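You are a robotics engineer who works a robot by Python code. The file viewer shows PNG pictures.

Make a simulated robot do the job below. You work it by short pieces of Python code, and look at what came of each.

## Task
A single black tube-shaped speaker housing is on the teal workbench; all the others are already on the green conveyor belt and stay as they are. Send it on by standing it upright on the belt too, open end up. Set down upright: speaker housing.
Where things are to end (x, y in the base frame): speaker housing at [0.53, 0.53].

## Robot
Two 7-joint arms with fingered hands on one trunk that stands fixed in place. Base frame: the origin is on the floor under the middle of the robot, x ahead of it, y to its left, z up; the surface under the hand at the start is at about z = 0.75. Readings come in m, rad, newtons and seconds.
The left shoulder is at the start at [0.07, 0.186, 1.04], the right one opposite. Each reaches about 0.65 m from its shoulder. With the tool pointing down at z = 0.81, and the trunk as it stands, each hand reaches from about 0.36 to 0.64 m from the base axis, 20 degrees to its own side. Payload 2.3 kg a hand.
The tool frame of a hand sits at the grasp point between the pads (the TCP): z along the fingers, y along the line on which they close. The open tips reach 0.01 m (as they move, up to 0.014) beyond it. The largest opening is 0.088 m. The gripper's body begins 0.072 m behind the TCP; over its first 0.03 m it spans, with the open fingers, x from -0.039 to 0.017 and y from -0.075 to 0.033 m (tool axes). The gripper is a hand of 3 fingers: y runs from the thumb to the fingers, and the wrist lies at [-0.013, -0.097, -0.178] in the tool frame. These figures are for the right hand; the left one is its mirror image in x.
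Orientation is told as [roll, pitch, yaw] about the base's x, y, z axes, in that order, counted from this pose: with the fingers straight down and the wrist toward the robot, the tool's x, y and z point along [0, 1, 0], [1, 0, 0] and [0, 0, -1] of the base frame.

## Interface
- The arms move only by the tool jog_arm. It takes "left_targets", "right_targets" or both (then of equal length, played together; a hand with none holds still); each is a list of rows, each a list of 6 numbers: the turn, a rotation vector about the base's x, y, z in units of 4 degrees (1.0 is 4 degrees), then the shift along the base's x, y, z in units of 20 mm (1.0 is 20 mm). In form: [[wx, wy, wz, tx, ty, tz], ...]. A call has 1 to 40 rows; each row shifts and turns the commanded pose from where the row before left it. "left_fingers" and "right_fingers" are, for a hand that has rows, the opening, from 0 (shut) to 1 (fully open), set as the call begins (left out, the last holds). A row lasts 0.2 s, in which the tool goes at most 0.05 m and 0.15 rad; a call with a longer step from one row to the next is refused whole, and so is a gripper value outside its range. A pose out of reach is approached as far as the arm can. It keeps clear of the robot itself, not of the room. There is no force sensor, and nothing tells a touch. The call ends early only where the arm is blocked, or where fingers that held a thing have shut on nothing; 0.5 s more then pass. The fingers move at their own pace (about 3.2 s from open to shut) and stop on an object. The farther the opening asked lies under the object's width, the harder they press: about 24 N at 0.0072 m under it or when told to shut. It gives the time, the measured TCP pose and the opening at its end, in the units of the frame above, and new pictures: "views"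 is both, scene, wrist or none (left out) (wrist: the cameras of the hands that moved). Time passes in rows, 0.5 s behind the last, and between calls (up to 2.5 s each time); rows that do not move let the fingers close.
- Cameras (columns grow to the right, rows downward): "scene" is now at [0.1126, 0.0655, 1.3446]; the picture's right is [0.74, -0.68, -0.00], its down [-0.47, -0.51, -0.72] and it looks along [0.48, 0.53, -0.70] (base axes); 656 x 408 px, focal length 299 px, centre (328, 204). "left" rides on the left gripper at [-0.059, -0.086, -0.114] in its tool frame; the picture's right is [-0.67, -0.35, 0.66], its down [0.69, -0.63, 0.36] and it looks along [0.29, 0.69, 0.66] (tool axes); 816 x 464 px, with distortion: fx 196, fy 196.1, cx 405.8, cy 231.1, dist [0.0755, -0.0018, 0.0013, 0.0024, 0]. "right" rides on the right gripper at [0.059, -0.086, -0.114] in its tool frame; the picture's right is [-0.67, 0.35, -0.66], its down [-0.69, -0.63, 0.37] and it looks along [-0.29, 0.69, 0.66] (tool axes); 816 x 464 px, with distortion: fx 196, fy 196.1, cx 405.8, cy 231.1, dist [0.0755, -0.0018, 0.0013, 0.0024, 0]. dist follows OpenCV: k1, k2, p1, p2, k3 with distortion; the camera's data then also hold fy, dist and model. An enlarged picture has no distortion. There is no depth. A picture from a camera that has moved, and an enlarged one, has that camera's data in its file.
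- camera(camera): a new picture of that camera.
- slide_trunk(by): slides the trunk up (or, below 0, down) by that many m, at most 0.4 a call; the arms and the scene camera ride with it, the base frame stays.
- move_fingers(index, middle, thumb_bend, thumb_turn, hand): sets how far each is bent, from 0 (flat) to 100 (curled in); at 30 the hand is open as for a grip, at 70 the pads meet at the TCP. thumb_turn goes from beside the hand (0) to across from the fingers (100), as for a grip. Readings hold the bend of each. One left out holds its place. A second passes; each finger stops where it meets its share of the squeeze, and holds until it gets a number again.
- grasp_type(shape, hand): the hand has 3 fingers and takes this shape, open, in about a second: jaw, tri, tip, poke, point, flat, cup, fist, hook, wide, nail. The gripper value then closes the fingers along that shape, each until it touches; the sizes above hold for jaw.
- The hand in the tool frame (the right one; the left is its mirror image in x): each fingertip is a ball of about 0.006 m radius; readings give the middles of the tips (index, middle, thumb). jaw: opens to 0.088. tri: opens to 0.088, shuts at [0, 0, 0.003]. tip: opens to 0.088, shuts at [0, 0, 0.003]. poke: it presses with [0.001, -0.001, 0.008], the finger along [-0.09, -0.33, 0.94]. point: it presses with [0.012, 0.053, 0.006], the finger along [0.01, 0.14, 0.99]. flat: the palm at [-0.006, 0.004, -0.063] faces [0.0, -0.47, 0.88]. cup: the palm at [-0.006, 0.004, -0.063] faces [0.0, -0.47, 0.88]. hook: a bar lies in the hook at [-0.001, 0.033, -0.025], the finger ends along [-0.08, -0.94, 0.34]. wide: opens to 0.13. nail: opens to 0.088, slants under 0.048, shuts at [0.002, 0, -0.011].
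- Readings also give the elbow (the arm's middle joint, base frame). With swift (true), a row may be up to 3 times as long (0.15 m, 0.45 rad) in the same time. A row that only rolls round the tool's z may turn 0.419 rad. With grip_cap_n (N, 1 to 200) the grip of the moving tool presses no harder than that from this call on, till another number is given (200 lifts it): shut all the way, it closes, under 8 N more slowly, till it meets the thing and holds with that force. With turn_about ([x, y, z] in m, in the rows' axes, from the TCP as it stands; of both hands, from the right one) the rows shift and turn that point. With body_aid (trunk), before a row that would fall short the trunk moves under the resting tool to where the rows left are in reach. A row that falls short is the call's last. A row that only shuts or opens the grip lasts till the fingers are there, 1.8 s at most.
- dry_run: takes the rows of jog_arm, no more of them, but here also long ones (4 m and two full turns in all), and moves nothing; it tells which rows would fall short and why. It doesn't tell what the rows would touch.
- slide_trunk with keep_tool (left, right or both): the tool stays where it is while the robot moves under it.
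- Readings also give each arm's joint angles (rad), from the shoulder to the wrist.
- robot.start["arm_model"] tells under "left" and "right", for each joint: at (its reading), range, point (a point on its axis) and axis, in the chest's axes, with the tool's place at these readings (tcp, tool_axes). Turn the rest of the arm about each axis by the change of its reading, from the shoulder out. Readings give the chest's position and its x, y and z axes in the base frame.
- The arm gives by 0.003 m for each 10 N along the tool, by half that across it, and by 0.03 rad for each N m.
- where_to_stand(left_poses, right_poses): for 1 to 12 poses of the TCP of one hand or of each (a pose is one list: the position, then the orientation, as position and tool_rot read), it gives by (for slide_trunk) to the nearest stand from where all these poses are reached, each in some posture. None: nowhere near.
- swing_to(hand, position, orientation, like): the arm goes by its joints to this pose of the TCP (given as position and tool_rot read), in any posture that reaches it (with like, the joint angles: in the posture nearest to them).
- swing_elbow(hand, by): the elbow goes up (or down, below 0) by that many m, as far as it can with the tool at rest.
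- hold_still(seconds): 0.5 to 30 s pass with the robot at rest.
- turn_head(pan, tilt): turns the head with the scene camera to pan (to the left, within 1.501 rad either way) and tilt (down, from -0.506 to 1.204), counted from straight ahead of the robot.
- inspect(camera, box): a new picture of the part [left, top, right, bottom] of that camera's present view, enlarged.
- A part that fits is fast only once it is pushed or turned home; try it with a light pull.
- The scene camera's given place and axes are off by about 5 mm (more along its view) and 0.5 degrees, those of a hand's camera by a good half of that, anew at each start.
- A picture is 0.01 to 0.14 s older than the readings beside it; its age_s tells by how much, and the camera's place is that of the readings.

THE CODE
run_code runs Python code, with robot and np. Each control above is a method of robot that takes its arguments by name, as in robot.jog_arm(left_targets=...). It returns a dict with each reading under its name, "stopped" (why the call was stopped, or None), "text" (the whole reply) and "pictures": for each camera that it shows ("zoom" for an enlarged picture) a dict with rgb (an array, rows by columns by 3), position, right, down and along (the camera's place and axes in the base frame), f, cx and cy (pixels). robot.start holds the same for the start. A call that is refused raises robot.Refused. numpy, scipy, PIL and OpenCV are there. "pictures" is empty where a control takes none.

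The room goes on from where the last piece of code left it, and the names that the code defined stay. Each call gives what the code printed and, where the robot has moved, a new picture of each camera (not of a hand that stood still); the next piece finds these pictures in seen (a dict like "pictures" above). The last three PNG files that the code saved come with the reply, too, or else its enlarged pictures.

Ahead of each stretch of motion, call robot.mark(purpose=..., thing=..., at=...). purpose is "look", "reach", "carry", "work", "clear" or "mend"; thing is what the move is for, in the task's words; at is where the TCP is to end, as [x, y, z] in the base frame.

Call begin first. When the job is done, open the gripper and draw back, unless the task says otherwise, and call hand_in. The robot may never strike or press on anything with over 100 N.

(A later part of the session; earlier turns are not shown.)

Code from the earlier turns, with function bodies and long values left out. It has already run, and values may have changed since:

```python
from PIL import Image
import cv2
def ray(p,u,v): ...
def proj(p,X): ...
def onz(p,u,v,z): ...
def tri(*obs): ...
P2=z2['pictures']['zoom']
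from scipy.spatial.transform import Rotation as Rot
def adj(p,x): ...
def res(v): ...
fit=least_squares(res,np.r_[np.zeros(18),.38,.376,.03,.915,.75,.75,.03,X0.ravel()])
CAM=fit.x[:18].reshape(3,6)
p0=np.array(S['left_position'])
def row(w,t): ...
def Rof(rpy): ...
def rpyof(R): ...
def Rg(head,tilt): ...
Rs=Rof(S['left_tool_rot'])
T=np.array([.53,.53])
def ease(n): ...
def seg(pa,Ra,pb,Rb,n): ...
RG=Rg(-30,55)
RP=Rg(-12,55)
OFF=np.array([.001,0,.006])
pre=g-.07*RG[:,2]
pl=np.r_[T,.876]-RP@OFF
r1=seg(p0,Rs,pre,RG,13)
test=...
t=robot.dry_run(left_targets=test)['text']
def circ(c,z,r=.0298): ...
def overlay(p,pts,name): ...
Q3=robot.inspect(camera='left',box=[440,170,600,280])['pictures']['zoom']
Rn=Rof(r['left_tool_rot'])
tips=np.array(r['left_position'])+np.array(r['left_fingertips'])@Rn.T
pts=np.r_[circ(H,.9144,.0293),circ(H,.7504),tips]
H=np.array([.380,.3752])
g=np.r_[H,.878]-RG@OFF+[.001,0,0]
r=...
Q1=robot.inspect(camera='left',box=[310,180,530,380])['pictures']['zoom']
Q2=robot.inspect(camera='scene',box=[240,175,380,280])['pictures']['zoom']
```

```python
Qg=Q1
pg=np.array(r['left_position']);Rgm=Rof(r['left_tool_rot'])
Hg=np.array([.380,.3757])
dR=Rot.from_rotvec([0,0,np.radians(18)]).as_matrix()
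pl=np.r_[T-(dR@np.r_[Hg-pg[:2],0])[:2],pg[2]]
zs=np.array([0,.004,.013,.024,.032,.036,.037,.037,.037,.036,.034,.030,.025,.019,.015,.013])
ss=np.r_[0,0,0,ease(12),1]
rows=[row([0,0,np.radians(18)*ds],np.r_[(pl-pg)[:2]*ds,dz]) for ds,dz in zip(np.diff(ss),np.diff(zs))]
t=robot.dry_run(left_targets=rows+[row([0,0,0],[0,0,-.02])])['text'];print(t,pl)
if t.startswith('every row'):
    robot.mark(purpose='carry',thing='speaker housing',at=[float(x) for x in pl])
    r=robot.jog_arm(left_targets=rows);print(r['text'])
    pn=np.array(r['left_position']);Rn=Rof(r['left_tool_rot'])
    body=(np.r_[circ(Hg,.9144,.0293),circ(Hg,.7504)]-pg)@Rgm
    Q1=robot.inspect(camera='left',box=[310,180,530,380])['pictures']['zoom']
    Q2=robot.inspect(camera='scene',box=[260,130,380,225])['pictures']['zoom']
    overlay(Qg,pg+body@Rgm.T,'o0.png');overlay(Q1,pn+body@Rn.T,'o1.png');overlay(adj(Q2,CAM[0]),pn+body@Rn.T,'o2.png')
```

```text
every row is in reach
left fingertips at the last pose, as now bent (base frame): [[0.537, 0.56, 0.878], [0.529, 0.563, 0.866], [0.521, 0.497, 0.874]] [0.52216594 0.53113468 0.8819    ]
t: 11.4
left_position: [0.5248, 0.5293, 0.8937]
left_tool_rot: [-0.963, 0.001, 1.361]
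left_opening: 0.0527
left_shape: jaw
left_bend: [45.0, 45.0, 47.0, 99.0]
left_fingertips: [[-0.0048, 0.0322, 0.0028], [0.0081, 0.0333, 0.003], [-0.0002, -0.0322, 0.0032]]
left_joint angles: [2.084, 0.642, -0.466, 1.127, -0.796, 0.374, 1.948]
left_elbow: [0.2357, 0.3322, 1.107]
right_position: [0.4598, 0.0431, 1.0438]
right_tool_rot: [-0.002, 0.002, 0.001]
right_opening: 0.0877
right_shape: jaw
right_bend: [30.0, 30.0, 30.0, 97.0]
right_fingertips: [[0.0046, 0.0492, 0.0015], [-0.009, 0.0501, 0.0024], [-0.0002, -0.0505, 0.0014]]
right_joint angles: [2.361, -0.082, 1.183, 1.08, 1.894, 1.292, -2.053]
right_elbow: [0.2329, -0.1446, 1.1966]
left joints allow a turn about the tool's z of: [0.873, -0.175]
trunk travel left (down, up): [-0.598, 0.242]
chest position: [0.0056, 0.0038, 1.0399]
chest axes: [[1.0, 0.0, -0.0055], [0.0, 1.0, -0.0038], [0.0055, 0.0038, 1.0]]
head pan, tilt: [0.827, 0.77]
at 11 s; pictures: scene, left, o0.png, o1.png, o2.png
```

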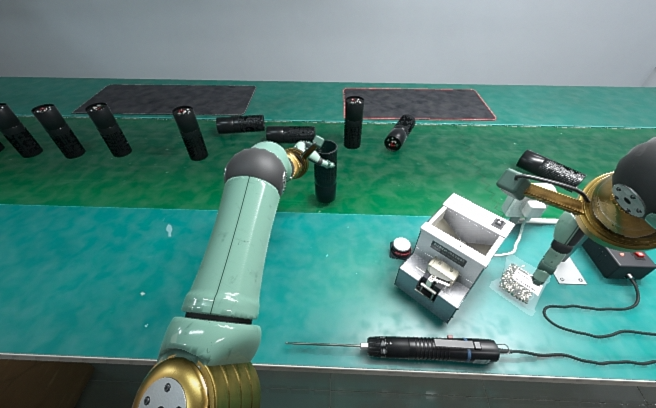

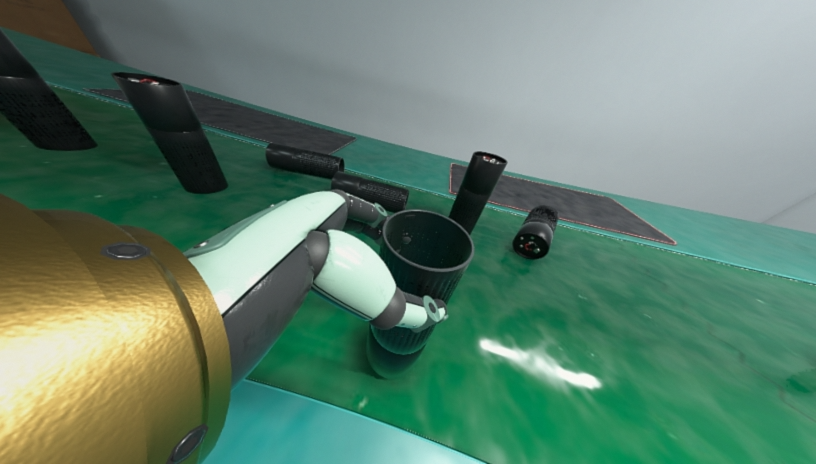

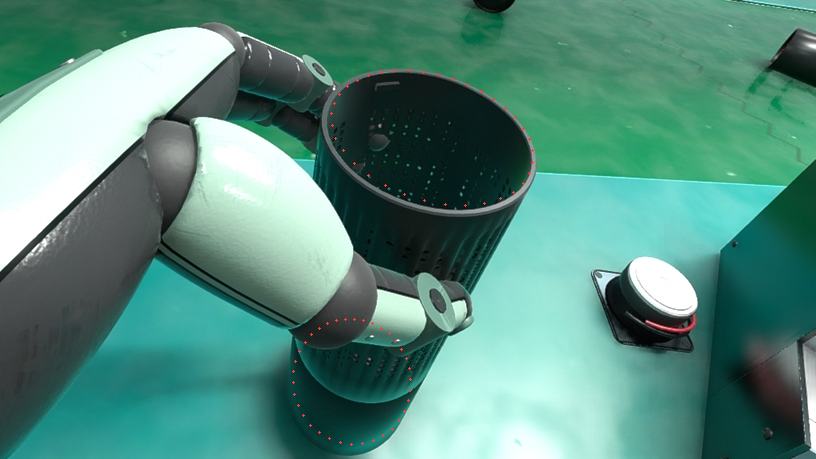

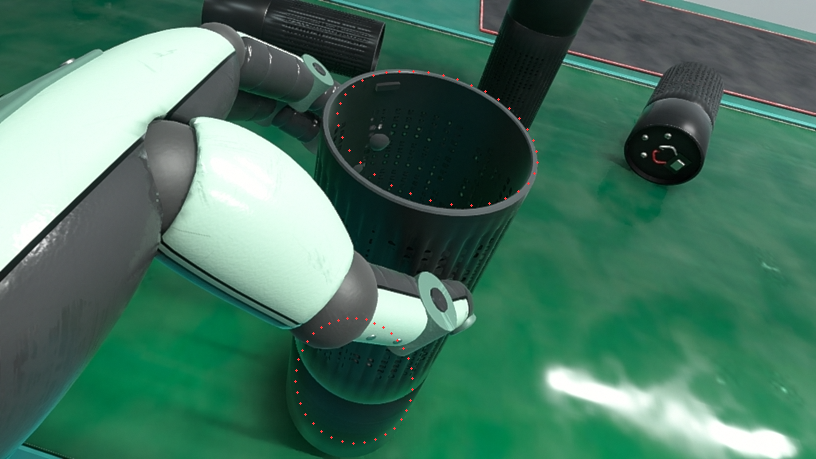

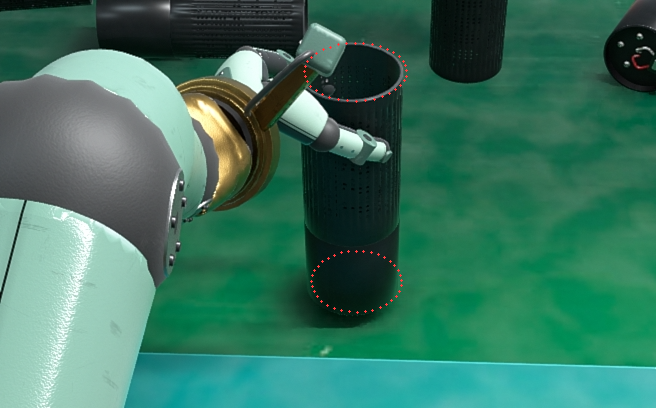

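```python
Qh=Q1
E1=robot.inspect(camera='left',box=[300,340,460,440])['pictures']['zoom']
print(tri((P2,215,319),(seen['left'],363,403)),tri((P2,215,319),(seen['left'],363,403),(adj(Q2,CAM[0]),325,351)))
for z in (.74,.745,.75,.755):
    print(z,[onz(p,u,v,z)[:2].sum().round(4) for p,u,v in((P2,198,455),(P2,240,245),(seen['left'],260,384),(seen['left'],470,457))])
```

```text
(array([0.47965244, 0.5009334 , 0.75550374]), [np.float64(0.0016644752793483146), np.float64(0.0016644752793484496)]) (array([0.48029795, 0.50106481, 0.75343343]), [np.float64(0.0022021984987596875), np.float64(0.0013392595831328176), np.float64(0.0009727525593416429)])
0.74 [np.float64(0.9881), np.float64(0.9911), np.float64(0.9715), np.float64(0.9733)]
0.745 [np.float64(0.9821), np.float64(0.985), np.float64(0.9702), np.float64(0.972)]
0.75 [np.float64(0.9761), np.float64(0.9789), np.float64(0.969), np.float64(0.9708)]
0.755 [np.float64(0.97), np.float64(0.9728), np.float64(0.9678), np.float64(0.9695)]
at 11 s; pictures: 051_zoom.png
```

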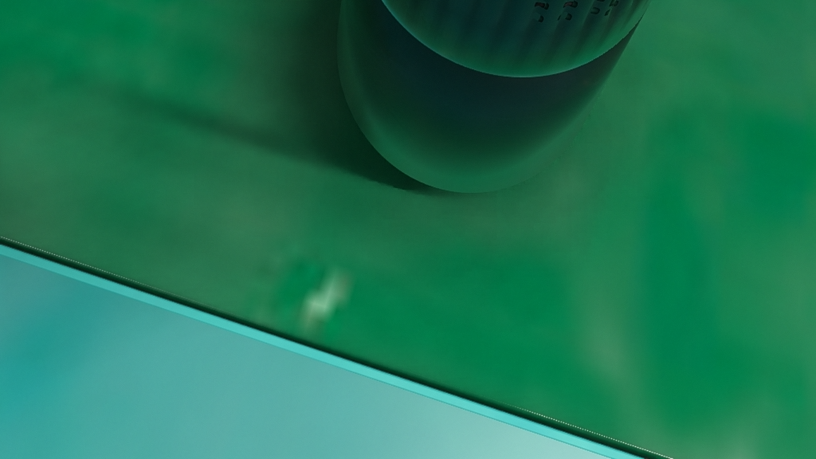

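```python
dxy=np.array([-.001,.001])
r=robot.jog_arm(left_targets=[row([0,0,0],np.r_[dxy/4,dz]) for dz in(-.005,-.005,-.003,-.002)]);print(r['text'])
Q1=robot.inspect(camera='left',box=[310,180,530,380])['pictures']['zoom']
E2=robot.inspect(camera='left',box=[300,340,460,440])['pictures']['zoom']
Q2=robot.inspect(camera='scene',box=[260,130,380,225])['pictures']['zoom']
```

```text
t: 12.4
left_position: [0.5242, 0.5286, 0.8819]
left_tool_rot: [-0.963, 0.001, 1.361]
left_opening: 0.0527
left_shape: jaw
left_bend: [45.0, 45.0, 47.0, 99.0]
left_fingertips: [[-0.0048, 0.0322, 0.0028], [0.0081, 0.0333, 0.003], [-0.0002, -0.0322, 0.0032]]
left_joint angles: [2.032, 0.646, -0.454, 1.108, -0.756, 0.398, 1.93]
left_elbow: [0.2378, 0.3339, 1.099]
right_position: [0.4599, 0.0432, 1.0438]
right_tool_rot: [-0.002, 0.002, 0.001]
right_opening: 0.0877
right_shape: jaw
right_bend: [30.0, 30.0, 30.0, 97.0]
right_fingertips: [[0.0046, 0.0492, 0.0015], [-0.009, 0.0501, 0.0024], [-0.0002, -0.0505, 0.0014]]
right_joint angles: [2.361, -0.082, 1.183, 1.08, 1.894, 1.292, -2.053]
right_elbow: [0.2329, -0.1446, 1.1966]
left joints allow a turn about the tool's z of: [0.873, -0.175]
trunk travel left (down, up): [-0.598, 0.242]
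chest position: [0.0057, 0.004, 1.0399]
chest axes: [[1.0, 0.0, -0.0056], [0.0, 1.0, -0.0039], [0.0056, 0.0039, 1.0]]
head pan, tilt: [0.827, 0.77]
at 12 s; pictures: scene, left, 053_zoom.png, 054_zoom.png, 055_zoom.png
```

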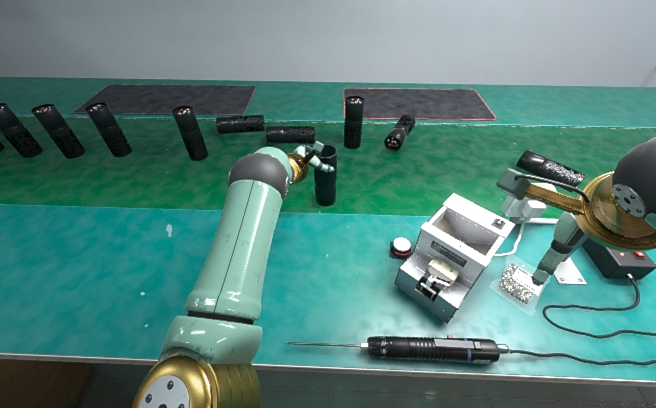

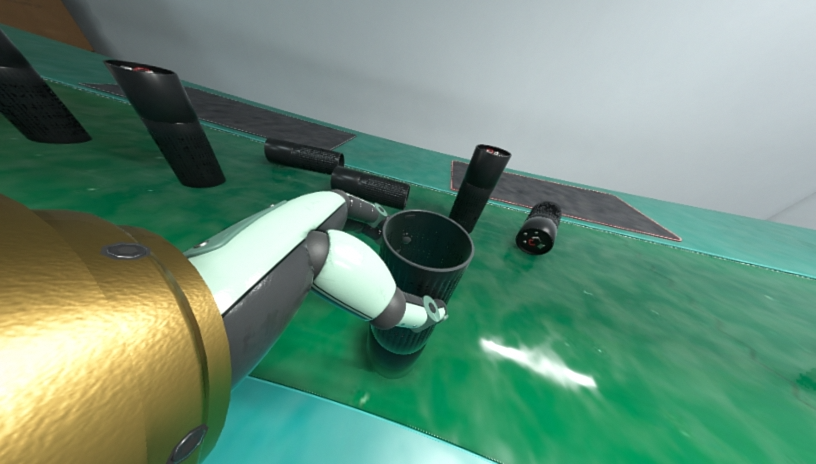

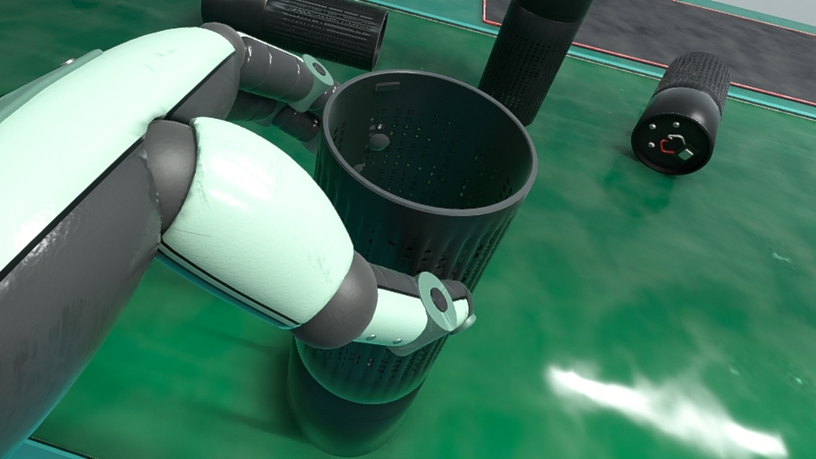

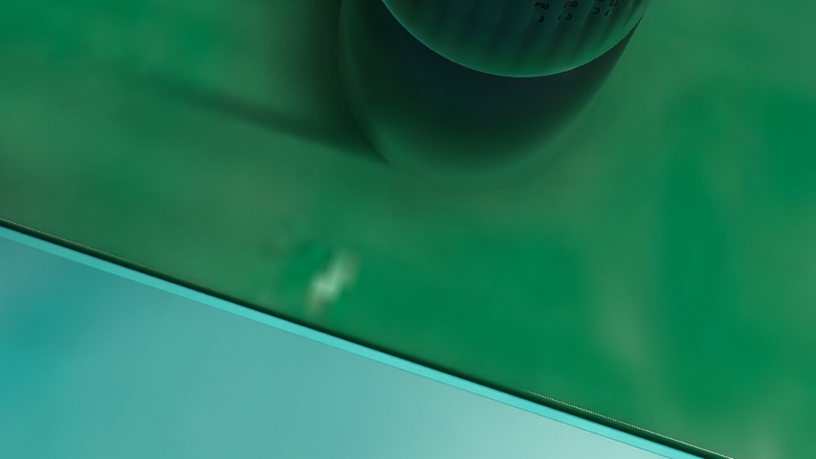

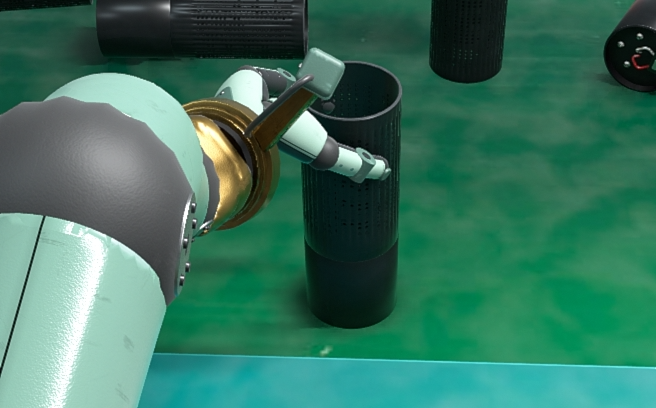

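```python
def gray(p): return cv2.cvtColor(p['rgb'],cv2.COLOR_RGB2GRAY).astype(np.float32)
print(cv2.phaseCorrelate(gray(E1)[0:85,440:620],gray(E2)[0:85,440:620]),cv2.phaseCorrelate(gray(Qh)[150:230,370:510],gray(Q1)[150:230,370:510]))
st=np.concatenate([np.clip((p['rgb'][:260,230:700].astype(float)-10)*2,0,255).astype(np.uint8) for p in(E1,E2)],1)
Image.fromarray(st).save('o0.png')
Z=robot.inspect(camera='scene',box=[295,178,357,216])['pictures']['zoom'];Image.fromarray(np.clip(Z['rgb']*1.7,0,255).astype(np.uint8)).save('o1.png')
print(tri((P2,215,319),(E1,325,300),(E2,332,279)))
print('bench marks',tri((P2,587,134),(Qg,0,0))[0] if False else '')
```

```text
((0.044898057226163246, -0.05221347600217996), 0.9531948375113216) ((-0.00697488361294063, 0.057216996283990795), 0.9718827921483252)
(array([0.47978445, 0.5002314 , 0.75561458]), [np.float64(0.0023442490210675375), np.float64(0.0011489195468190256), np.float64(0.0011964111828771194)])
bench marks
at 12 s; pictures: o0.png, o1.png
```

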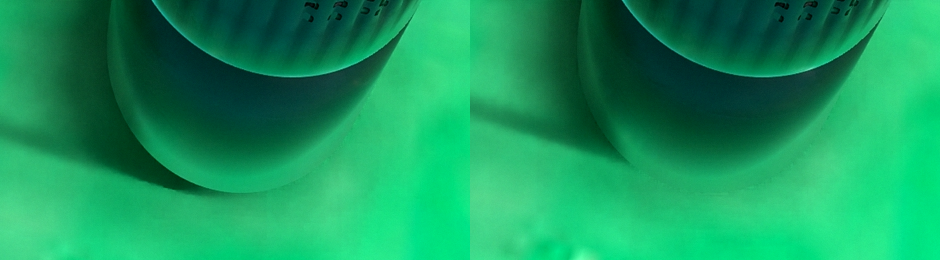

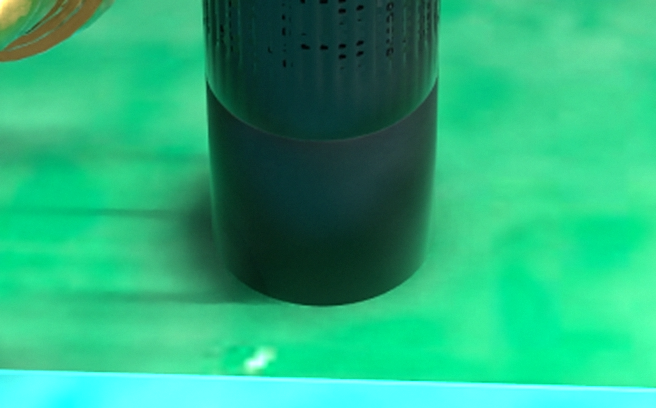

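```python
r=robot.jog_arm(left_targets=[row([0,0,0],[0,0,dz]) for dz in(-.002,-.001)]);print(r['left_position'],r['left_tool_rot'],r['left_fingertips'],r['stopped'])
Q1=robot.inspect(camera='left',box=[310,180,530,380])['pictures']['zoom']
E3=robot.inspect(camera='left',box=[300,340,460,440])['pictures']['zoom']
Z2=robot.inspect(camera='scene',box=[295,178,357,216])['pictures']['zoom']
print(cv2.phaseCorrelate(gray(E1)[0:85,440:620],gray(E3)[0:85,440:620]),cv2.phaseCorrelate(gray(Qh)[150:230,370:510],gray(Q1)[150:230,370:510]),cv2.phaseCorrelate(gray(Z)[0:160,230:420],gray(Z2)[0:160,230:420]))
```

```text
[0.5253, 0.5286, 0.8799] [-0.967, -0.002, 1.36] [[-0.0057, 0.0332, 0.0028], [0.0081, 0.0333, 0.003], [-0.0011, -0.0319, 0.0021]] None
((0.6273483947948648, -4.126076422663843), 0.8230798248008445) ((0.6529864213660375, -1.6580999301059762), 0.9284769240352843) ((1.8642040943995966, 3.6839654260411123), 0.927838709577918)
at 13 s; pictures: scene, 059_zoom.png, 060_zoom.png, 061_zoom.png
```

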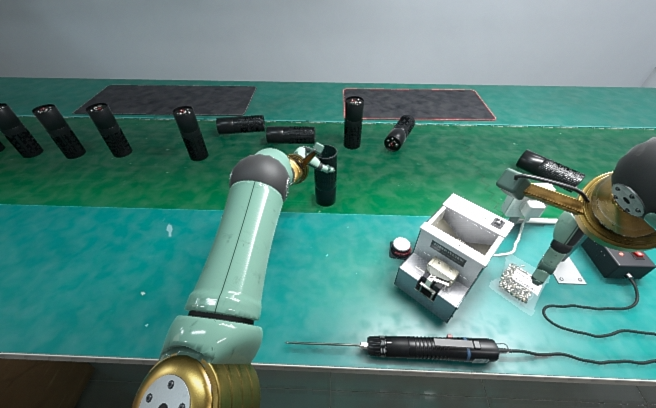

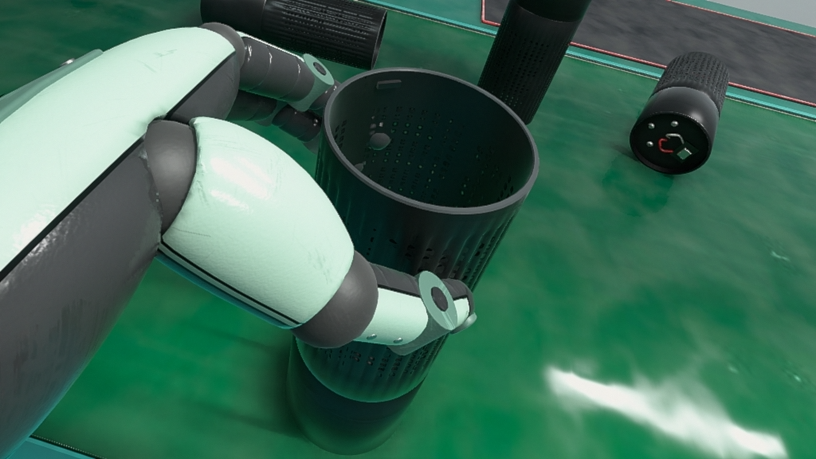

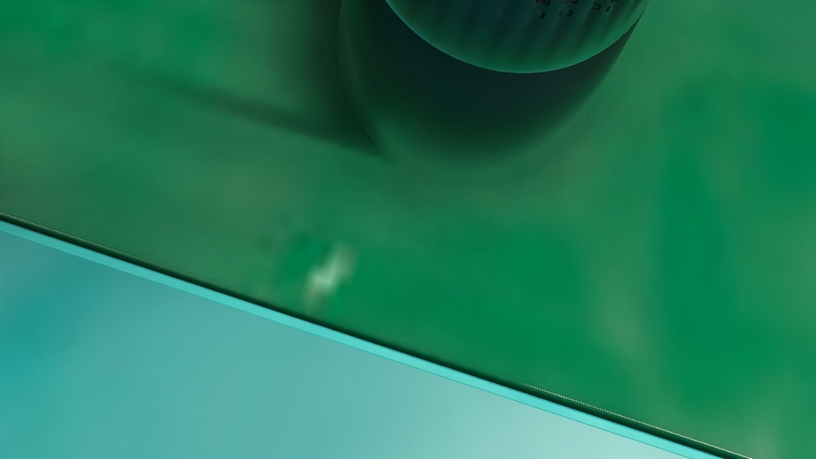

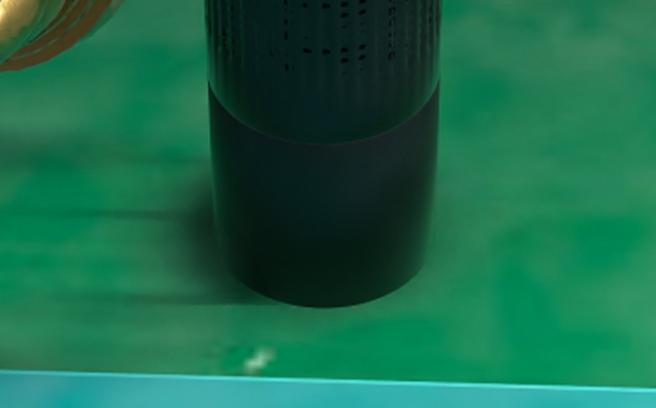

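```python
pn=np.array(r['left_position'])
c1=pn-.08*RP[:,2];end=pn-.12*RP[:,2]+[-.02,-.035,.035]
s=np.r_[0,ease(9)][:,None];path=(1-s)**2*pn+2*s*(1-s)*c1+s**2*end
rows=[row([0,0,0],d) for d in np.diff(path,axis=0)]
t=robot.dry_run(left_targets=rows)['text'];print(t,((path-pn)@RP).round(3))
if t.startswith('every row'):
    robot.mark(purpose='clear',thing='speaker housing',at=[float(x) for x in end])
    r=robot.jog_arm(left_targets=[[0]*6],left_fingers=1.0);print(r['left_opening'],r['left_position'])
    if r['left_opening']>.082:
        r=robot.jog_arm(left_targets=rows);print(r['text'])
F1=robot.inspect(camera='scene',box=[260,130,380,225])['pictures']['zoom']
F2=robot.inspect(camera='left',box=[380,200,520,340])['pictures']['zoom']
pts=np.r_[circ(T,.914,.0293),circ(T,.75)]
overlay(adj(F1,CAM[0]),pts,'o0.png');overlay(F2,pts,'o1.png')
```

```text
every row is in reach
left fingertips at the last pose, as now bent (base frame): [[0.421, 0.546, 0.984], [0.412, 0.548, 0.972], [0.404, 0.483, 0.98]] [[ 0.     0.     0.   ]
 [-0.    -0.    -0.006]
 [-0.    -0.001 -0.021]
 [-0.002 -0.003 -0.044]
 [-0.004 -0.007 -0.066]
 [-0.007 -0.013 -0.089]
 [-0.011 -0.02  -0.11 ]
 [-0.016 -0.029 -0.132]
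 [-0.02  -0.036 -0.145]
 [-0.022 -0.038 -0.15 ]]
0.0815 [0.5237, 0.5298, 0.8761]
at 15 s; pictures: scene, left, o0.png, o1.png
```

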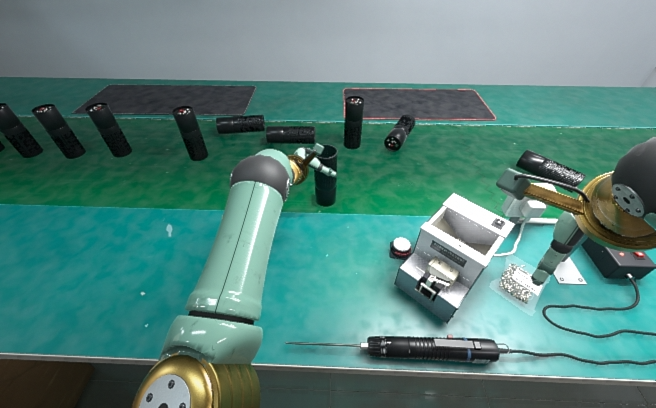

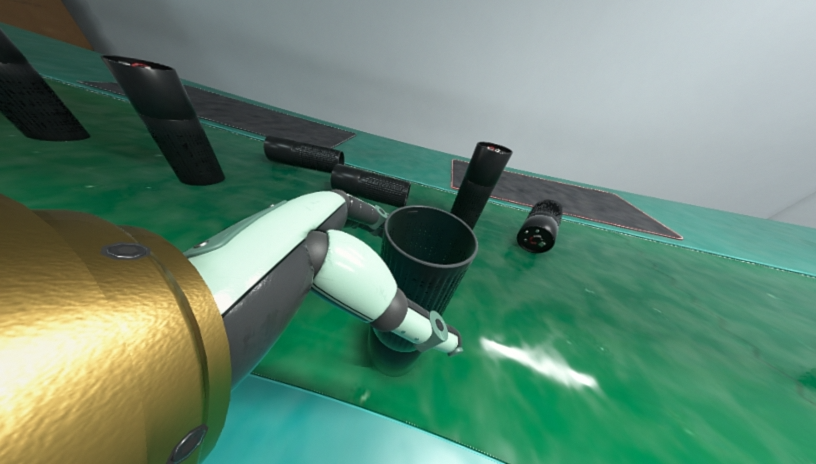

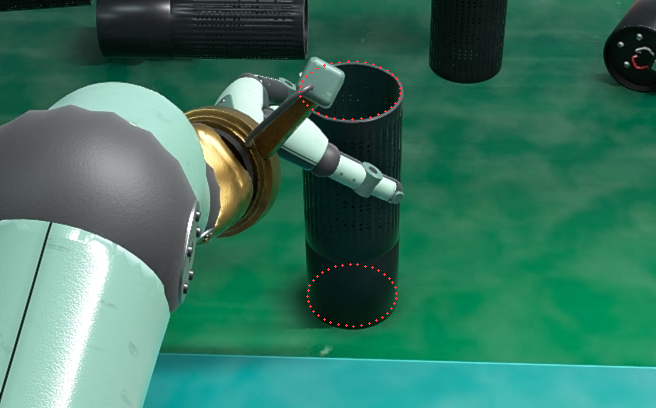

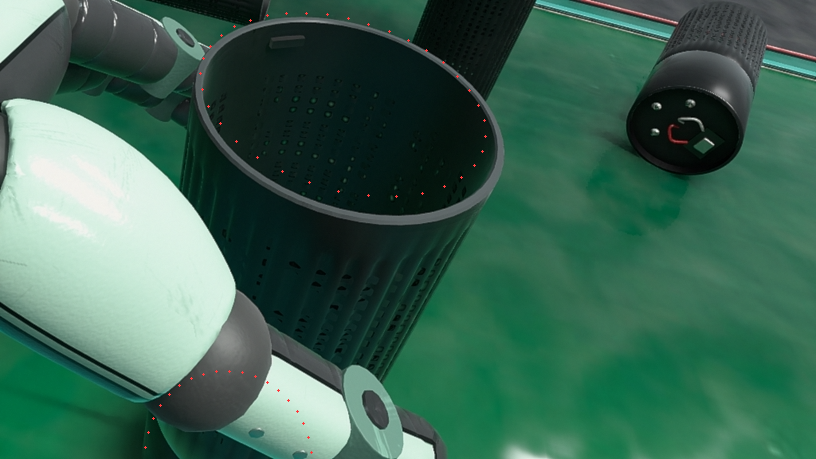

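```python
print(r['left_fingertips'])
robot.mark(purpose='clear',thing='speaker housing',at=[float(x) for x in end])
r=robot.jog_arm(left_targets=rows,left_fingers=1.0);print(r['text'])
F1=robot.inspect(camera='scene',box=[260,130,380,225])['pictures']['zoom']
F2=robot.inspect(camera='left',box=[380,220,520,360])['pictures']['zoom']
overlay(adj(F1,CAM[0]),pts,'o0.png');overlay(F2,pts,'o1.png')
```

```text
[[-0.0053, 0.0486, 0.0019], [0.0096, 0.0497, 0.0041], [0.0004, -0.05, 0.0005]]
t: 17.9
left_position: [0.4053, 0.5182, 0.9798]
left_tool_rot: [-0.963, 0.002, 1.362]
left_opening: 0.0812
left_shape: jaw
left_bend: [31.0, 30.0, 36.0, 97.0]
left_fingertips: [[-0.0053, 0.0486, 0.0019], [0.0096, 0.0497, 0.0041], [0.0004, -0.05, 0.0005]]
left_joint angles: [2.733, 0.476, -0.956, 1.785, -1.004, 0.581, 1.934]
left_elbow: [0.1583, 0.31, 1.2147]
right_position: [0.4603, 0.0422, 1.0436]
right_tool_rot: [-0.002, 0.002, 0.001]
right_opening: 0.0877
right_shape: jaw
right_bend: [30.0, 30.0, 30.0, 97.0]
right_fingertips: [[0.0046, 0.0492, 0.0015], [-0.009, 0.0501, 0.0024], [-0.0002, -0.0505, 0.0014]]
right_joint angles: [2.356, -0.086, 1.183, 1.068, 1.895, 1.293, -2.059]
right_elbow: [0.2335, -0.1464, 1.1918]
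left joints allow a turn about the tool's z of: [1.745, -0.175]
trunk travel left (down, up): [-0.598, 0.242]
chest position: [0.0031, 0.0025, 1.0398]
chest axes: [[1.0, 0.0, -0.0042], [0.0, 1.0, -0.0033], [0.0042, 0.0033, 1.0]]
head pan, tilt: [0.827, 0.77]
at 18 s; pictures: scene, left, o0.png, o1.png
```

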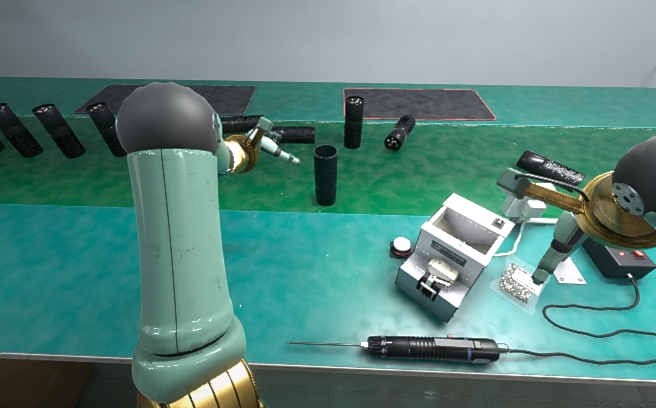

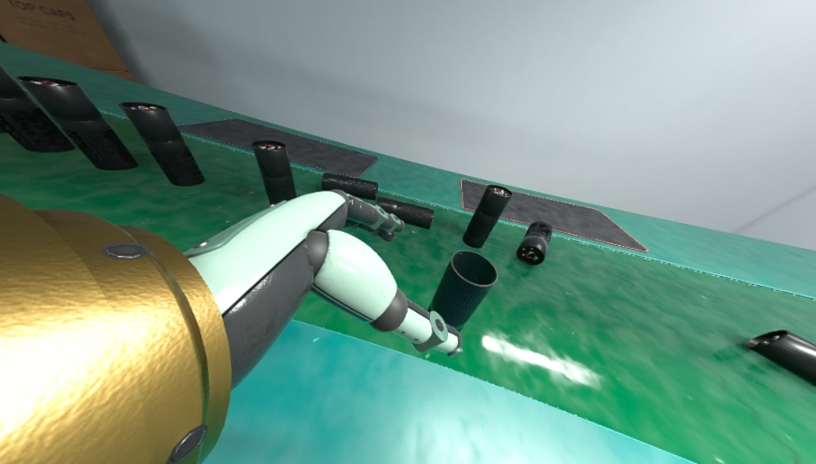

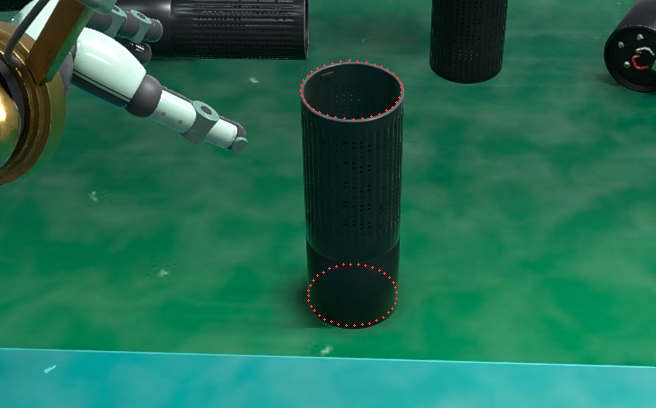

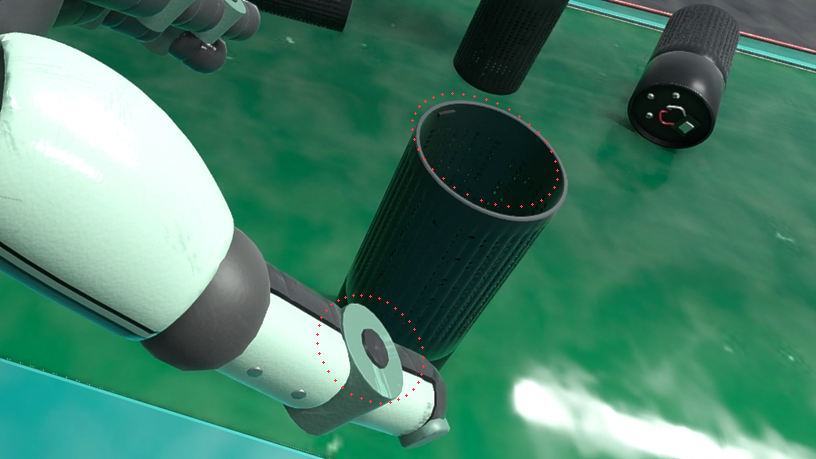

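Request:
hand_in()

```text
Handed in.
```

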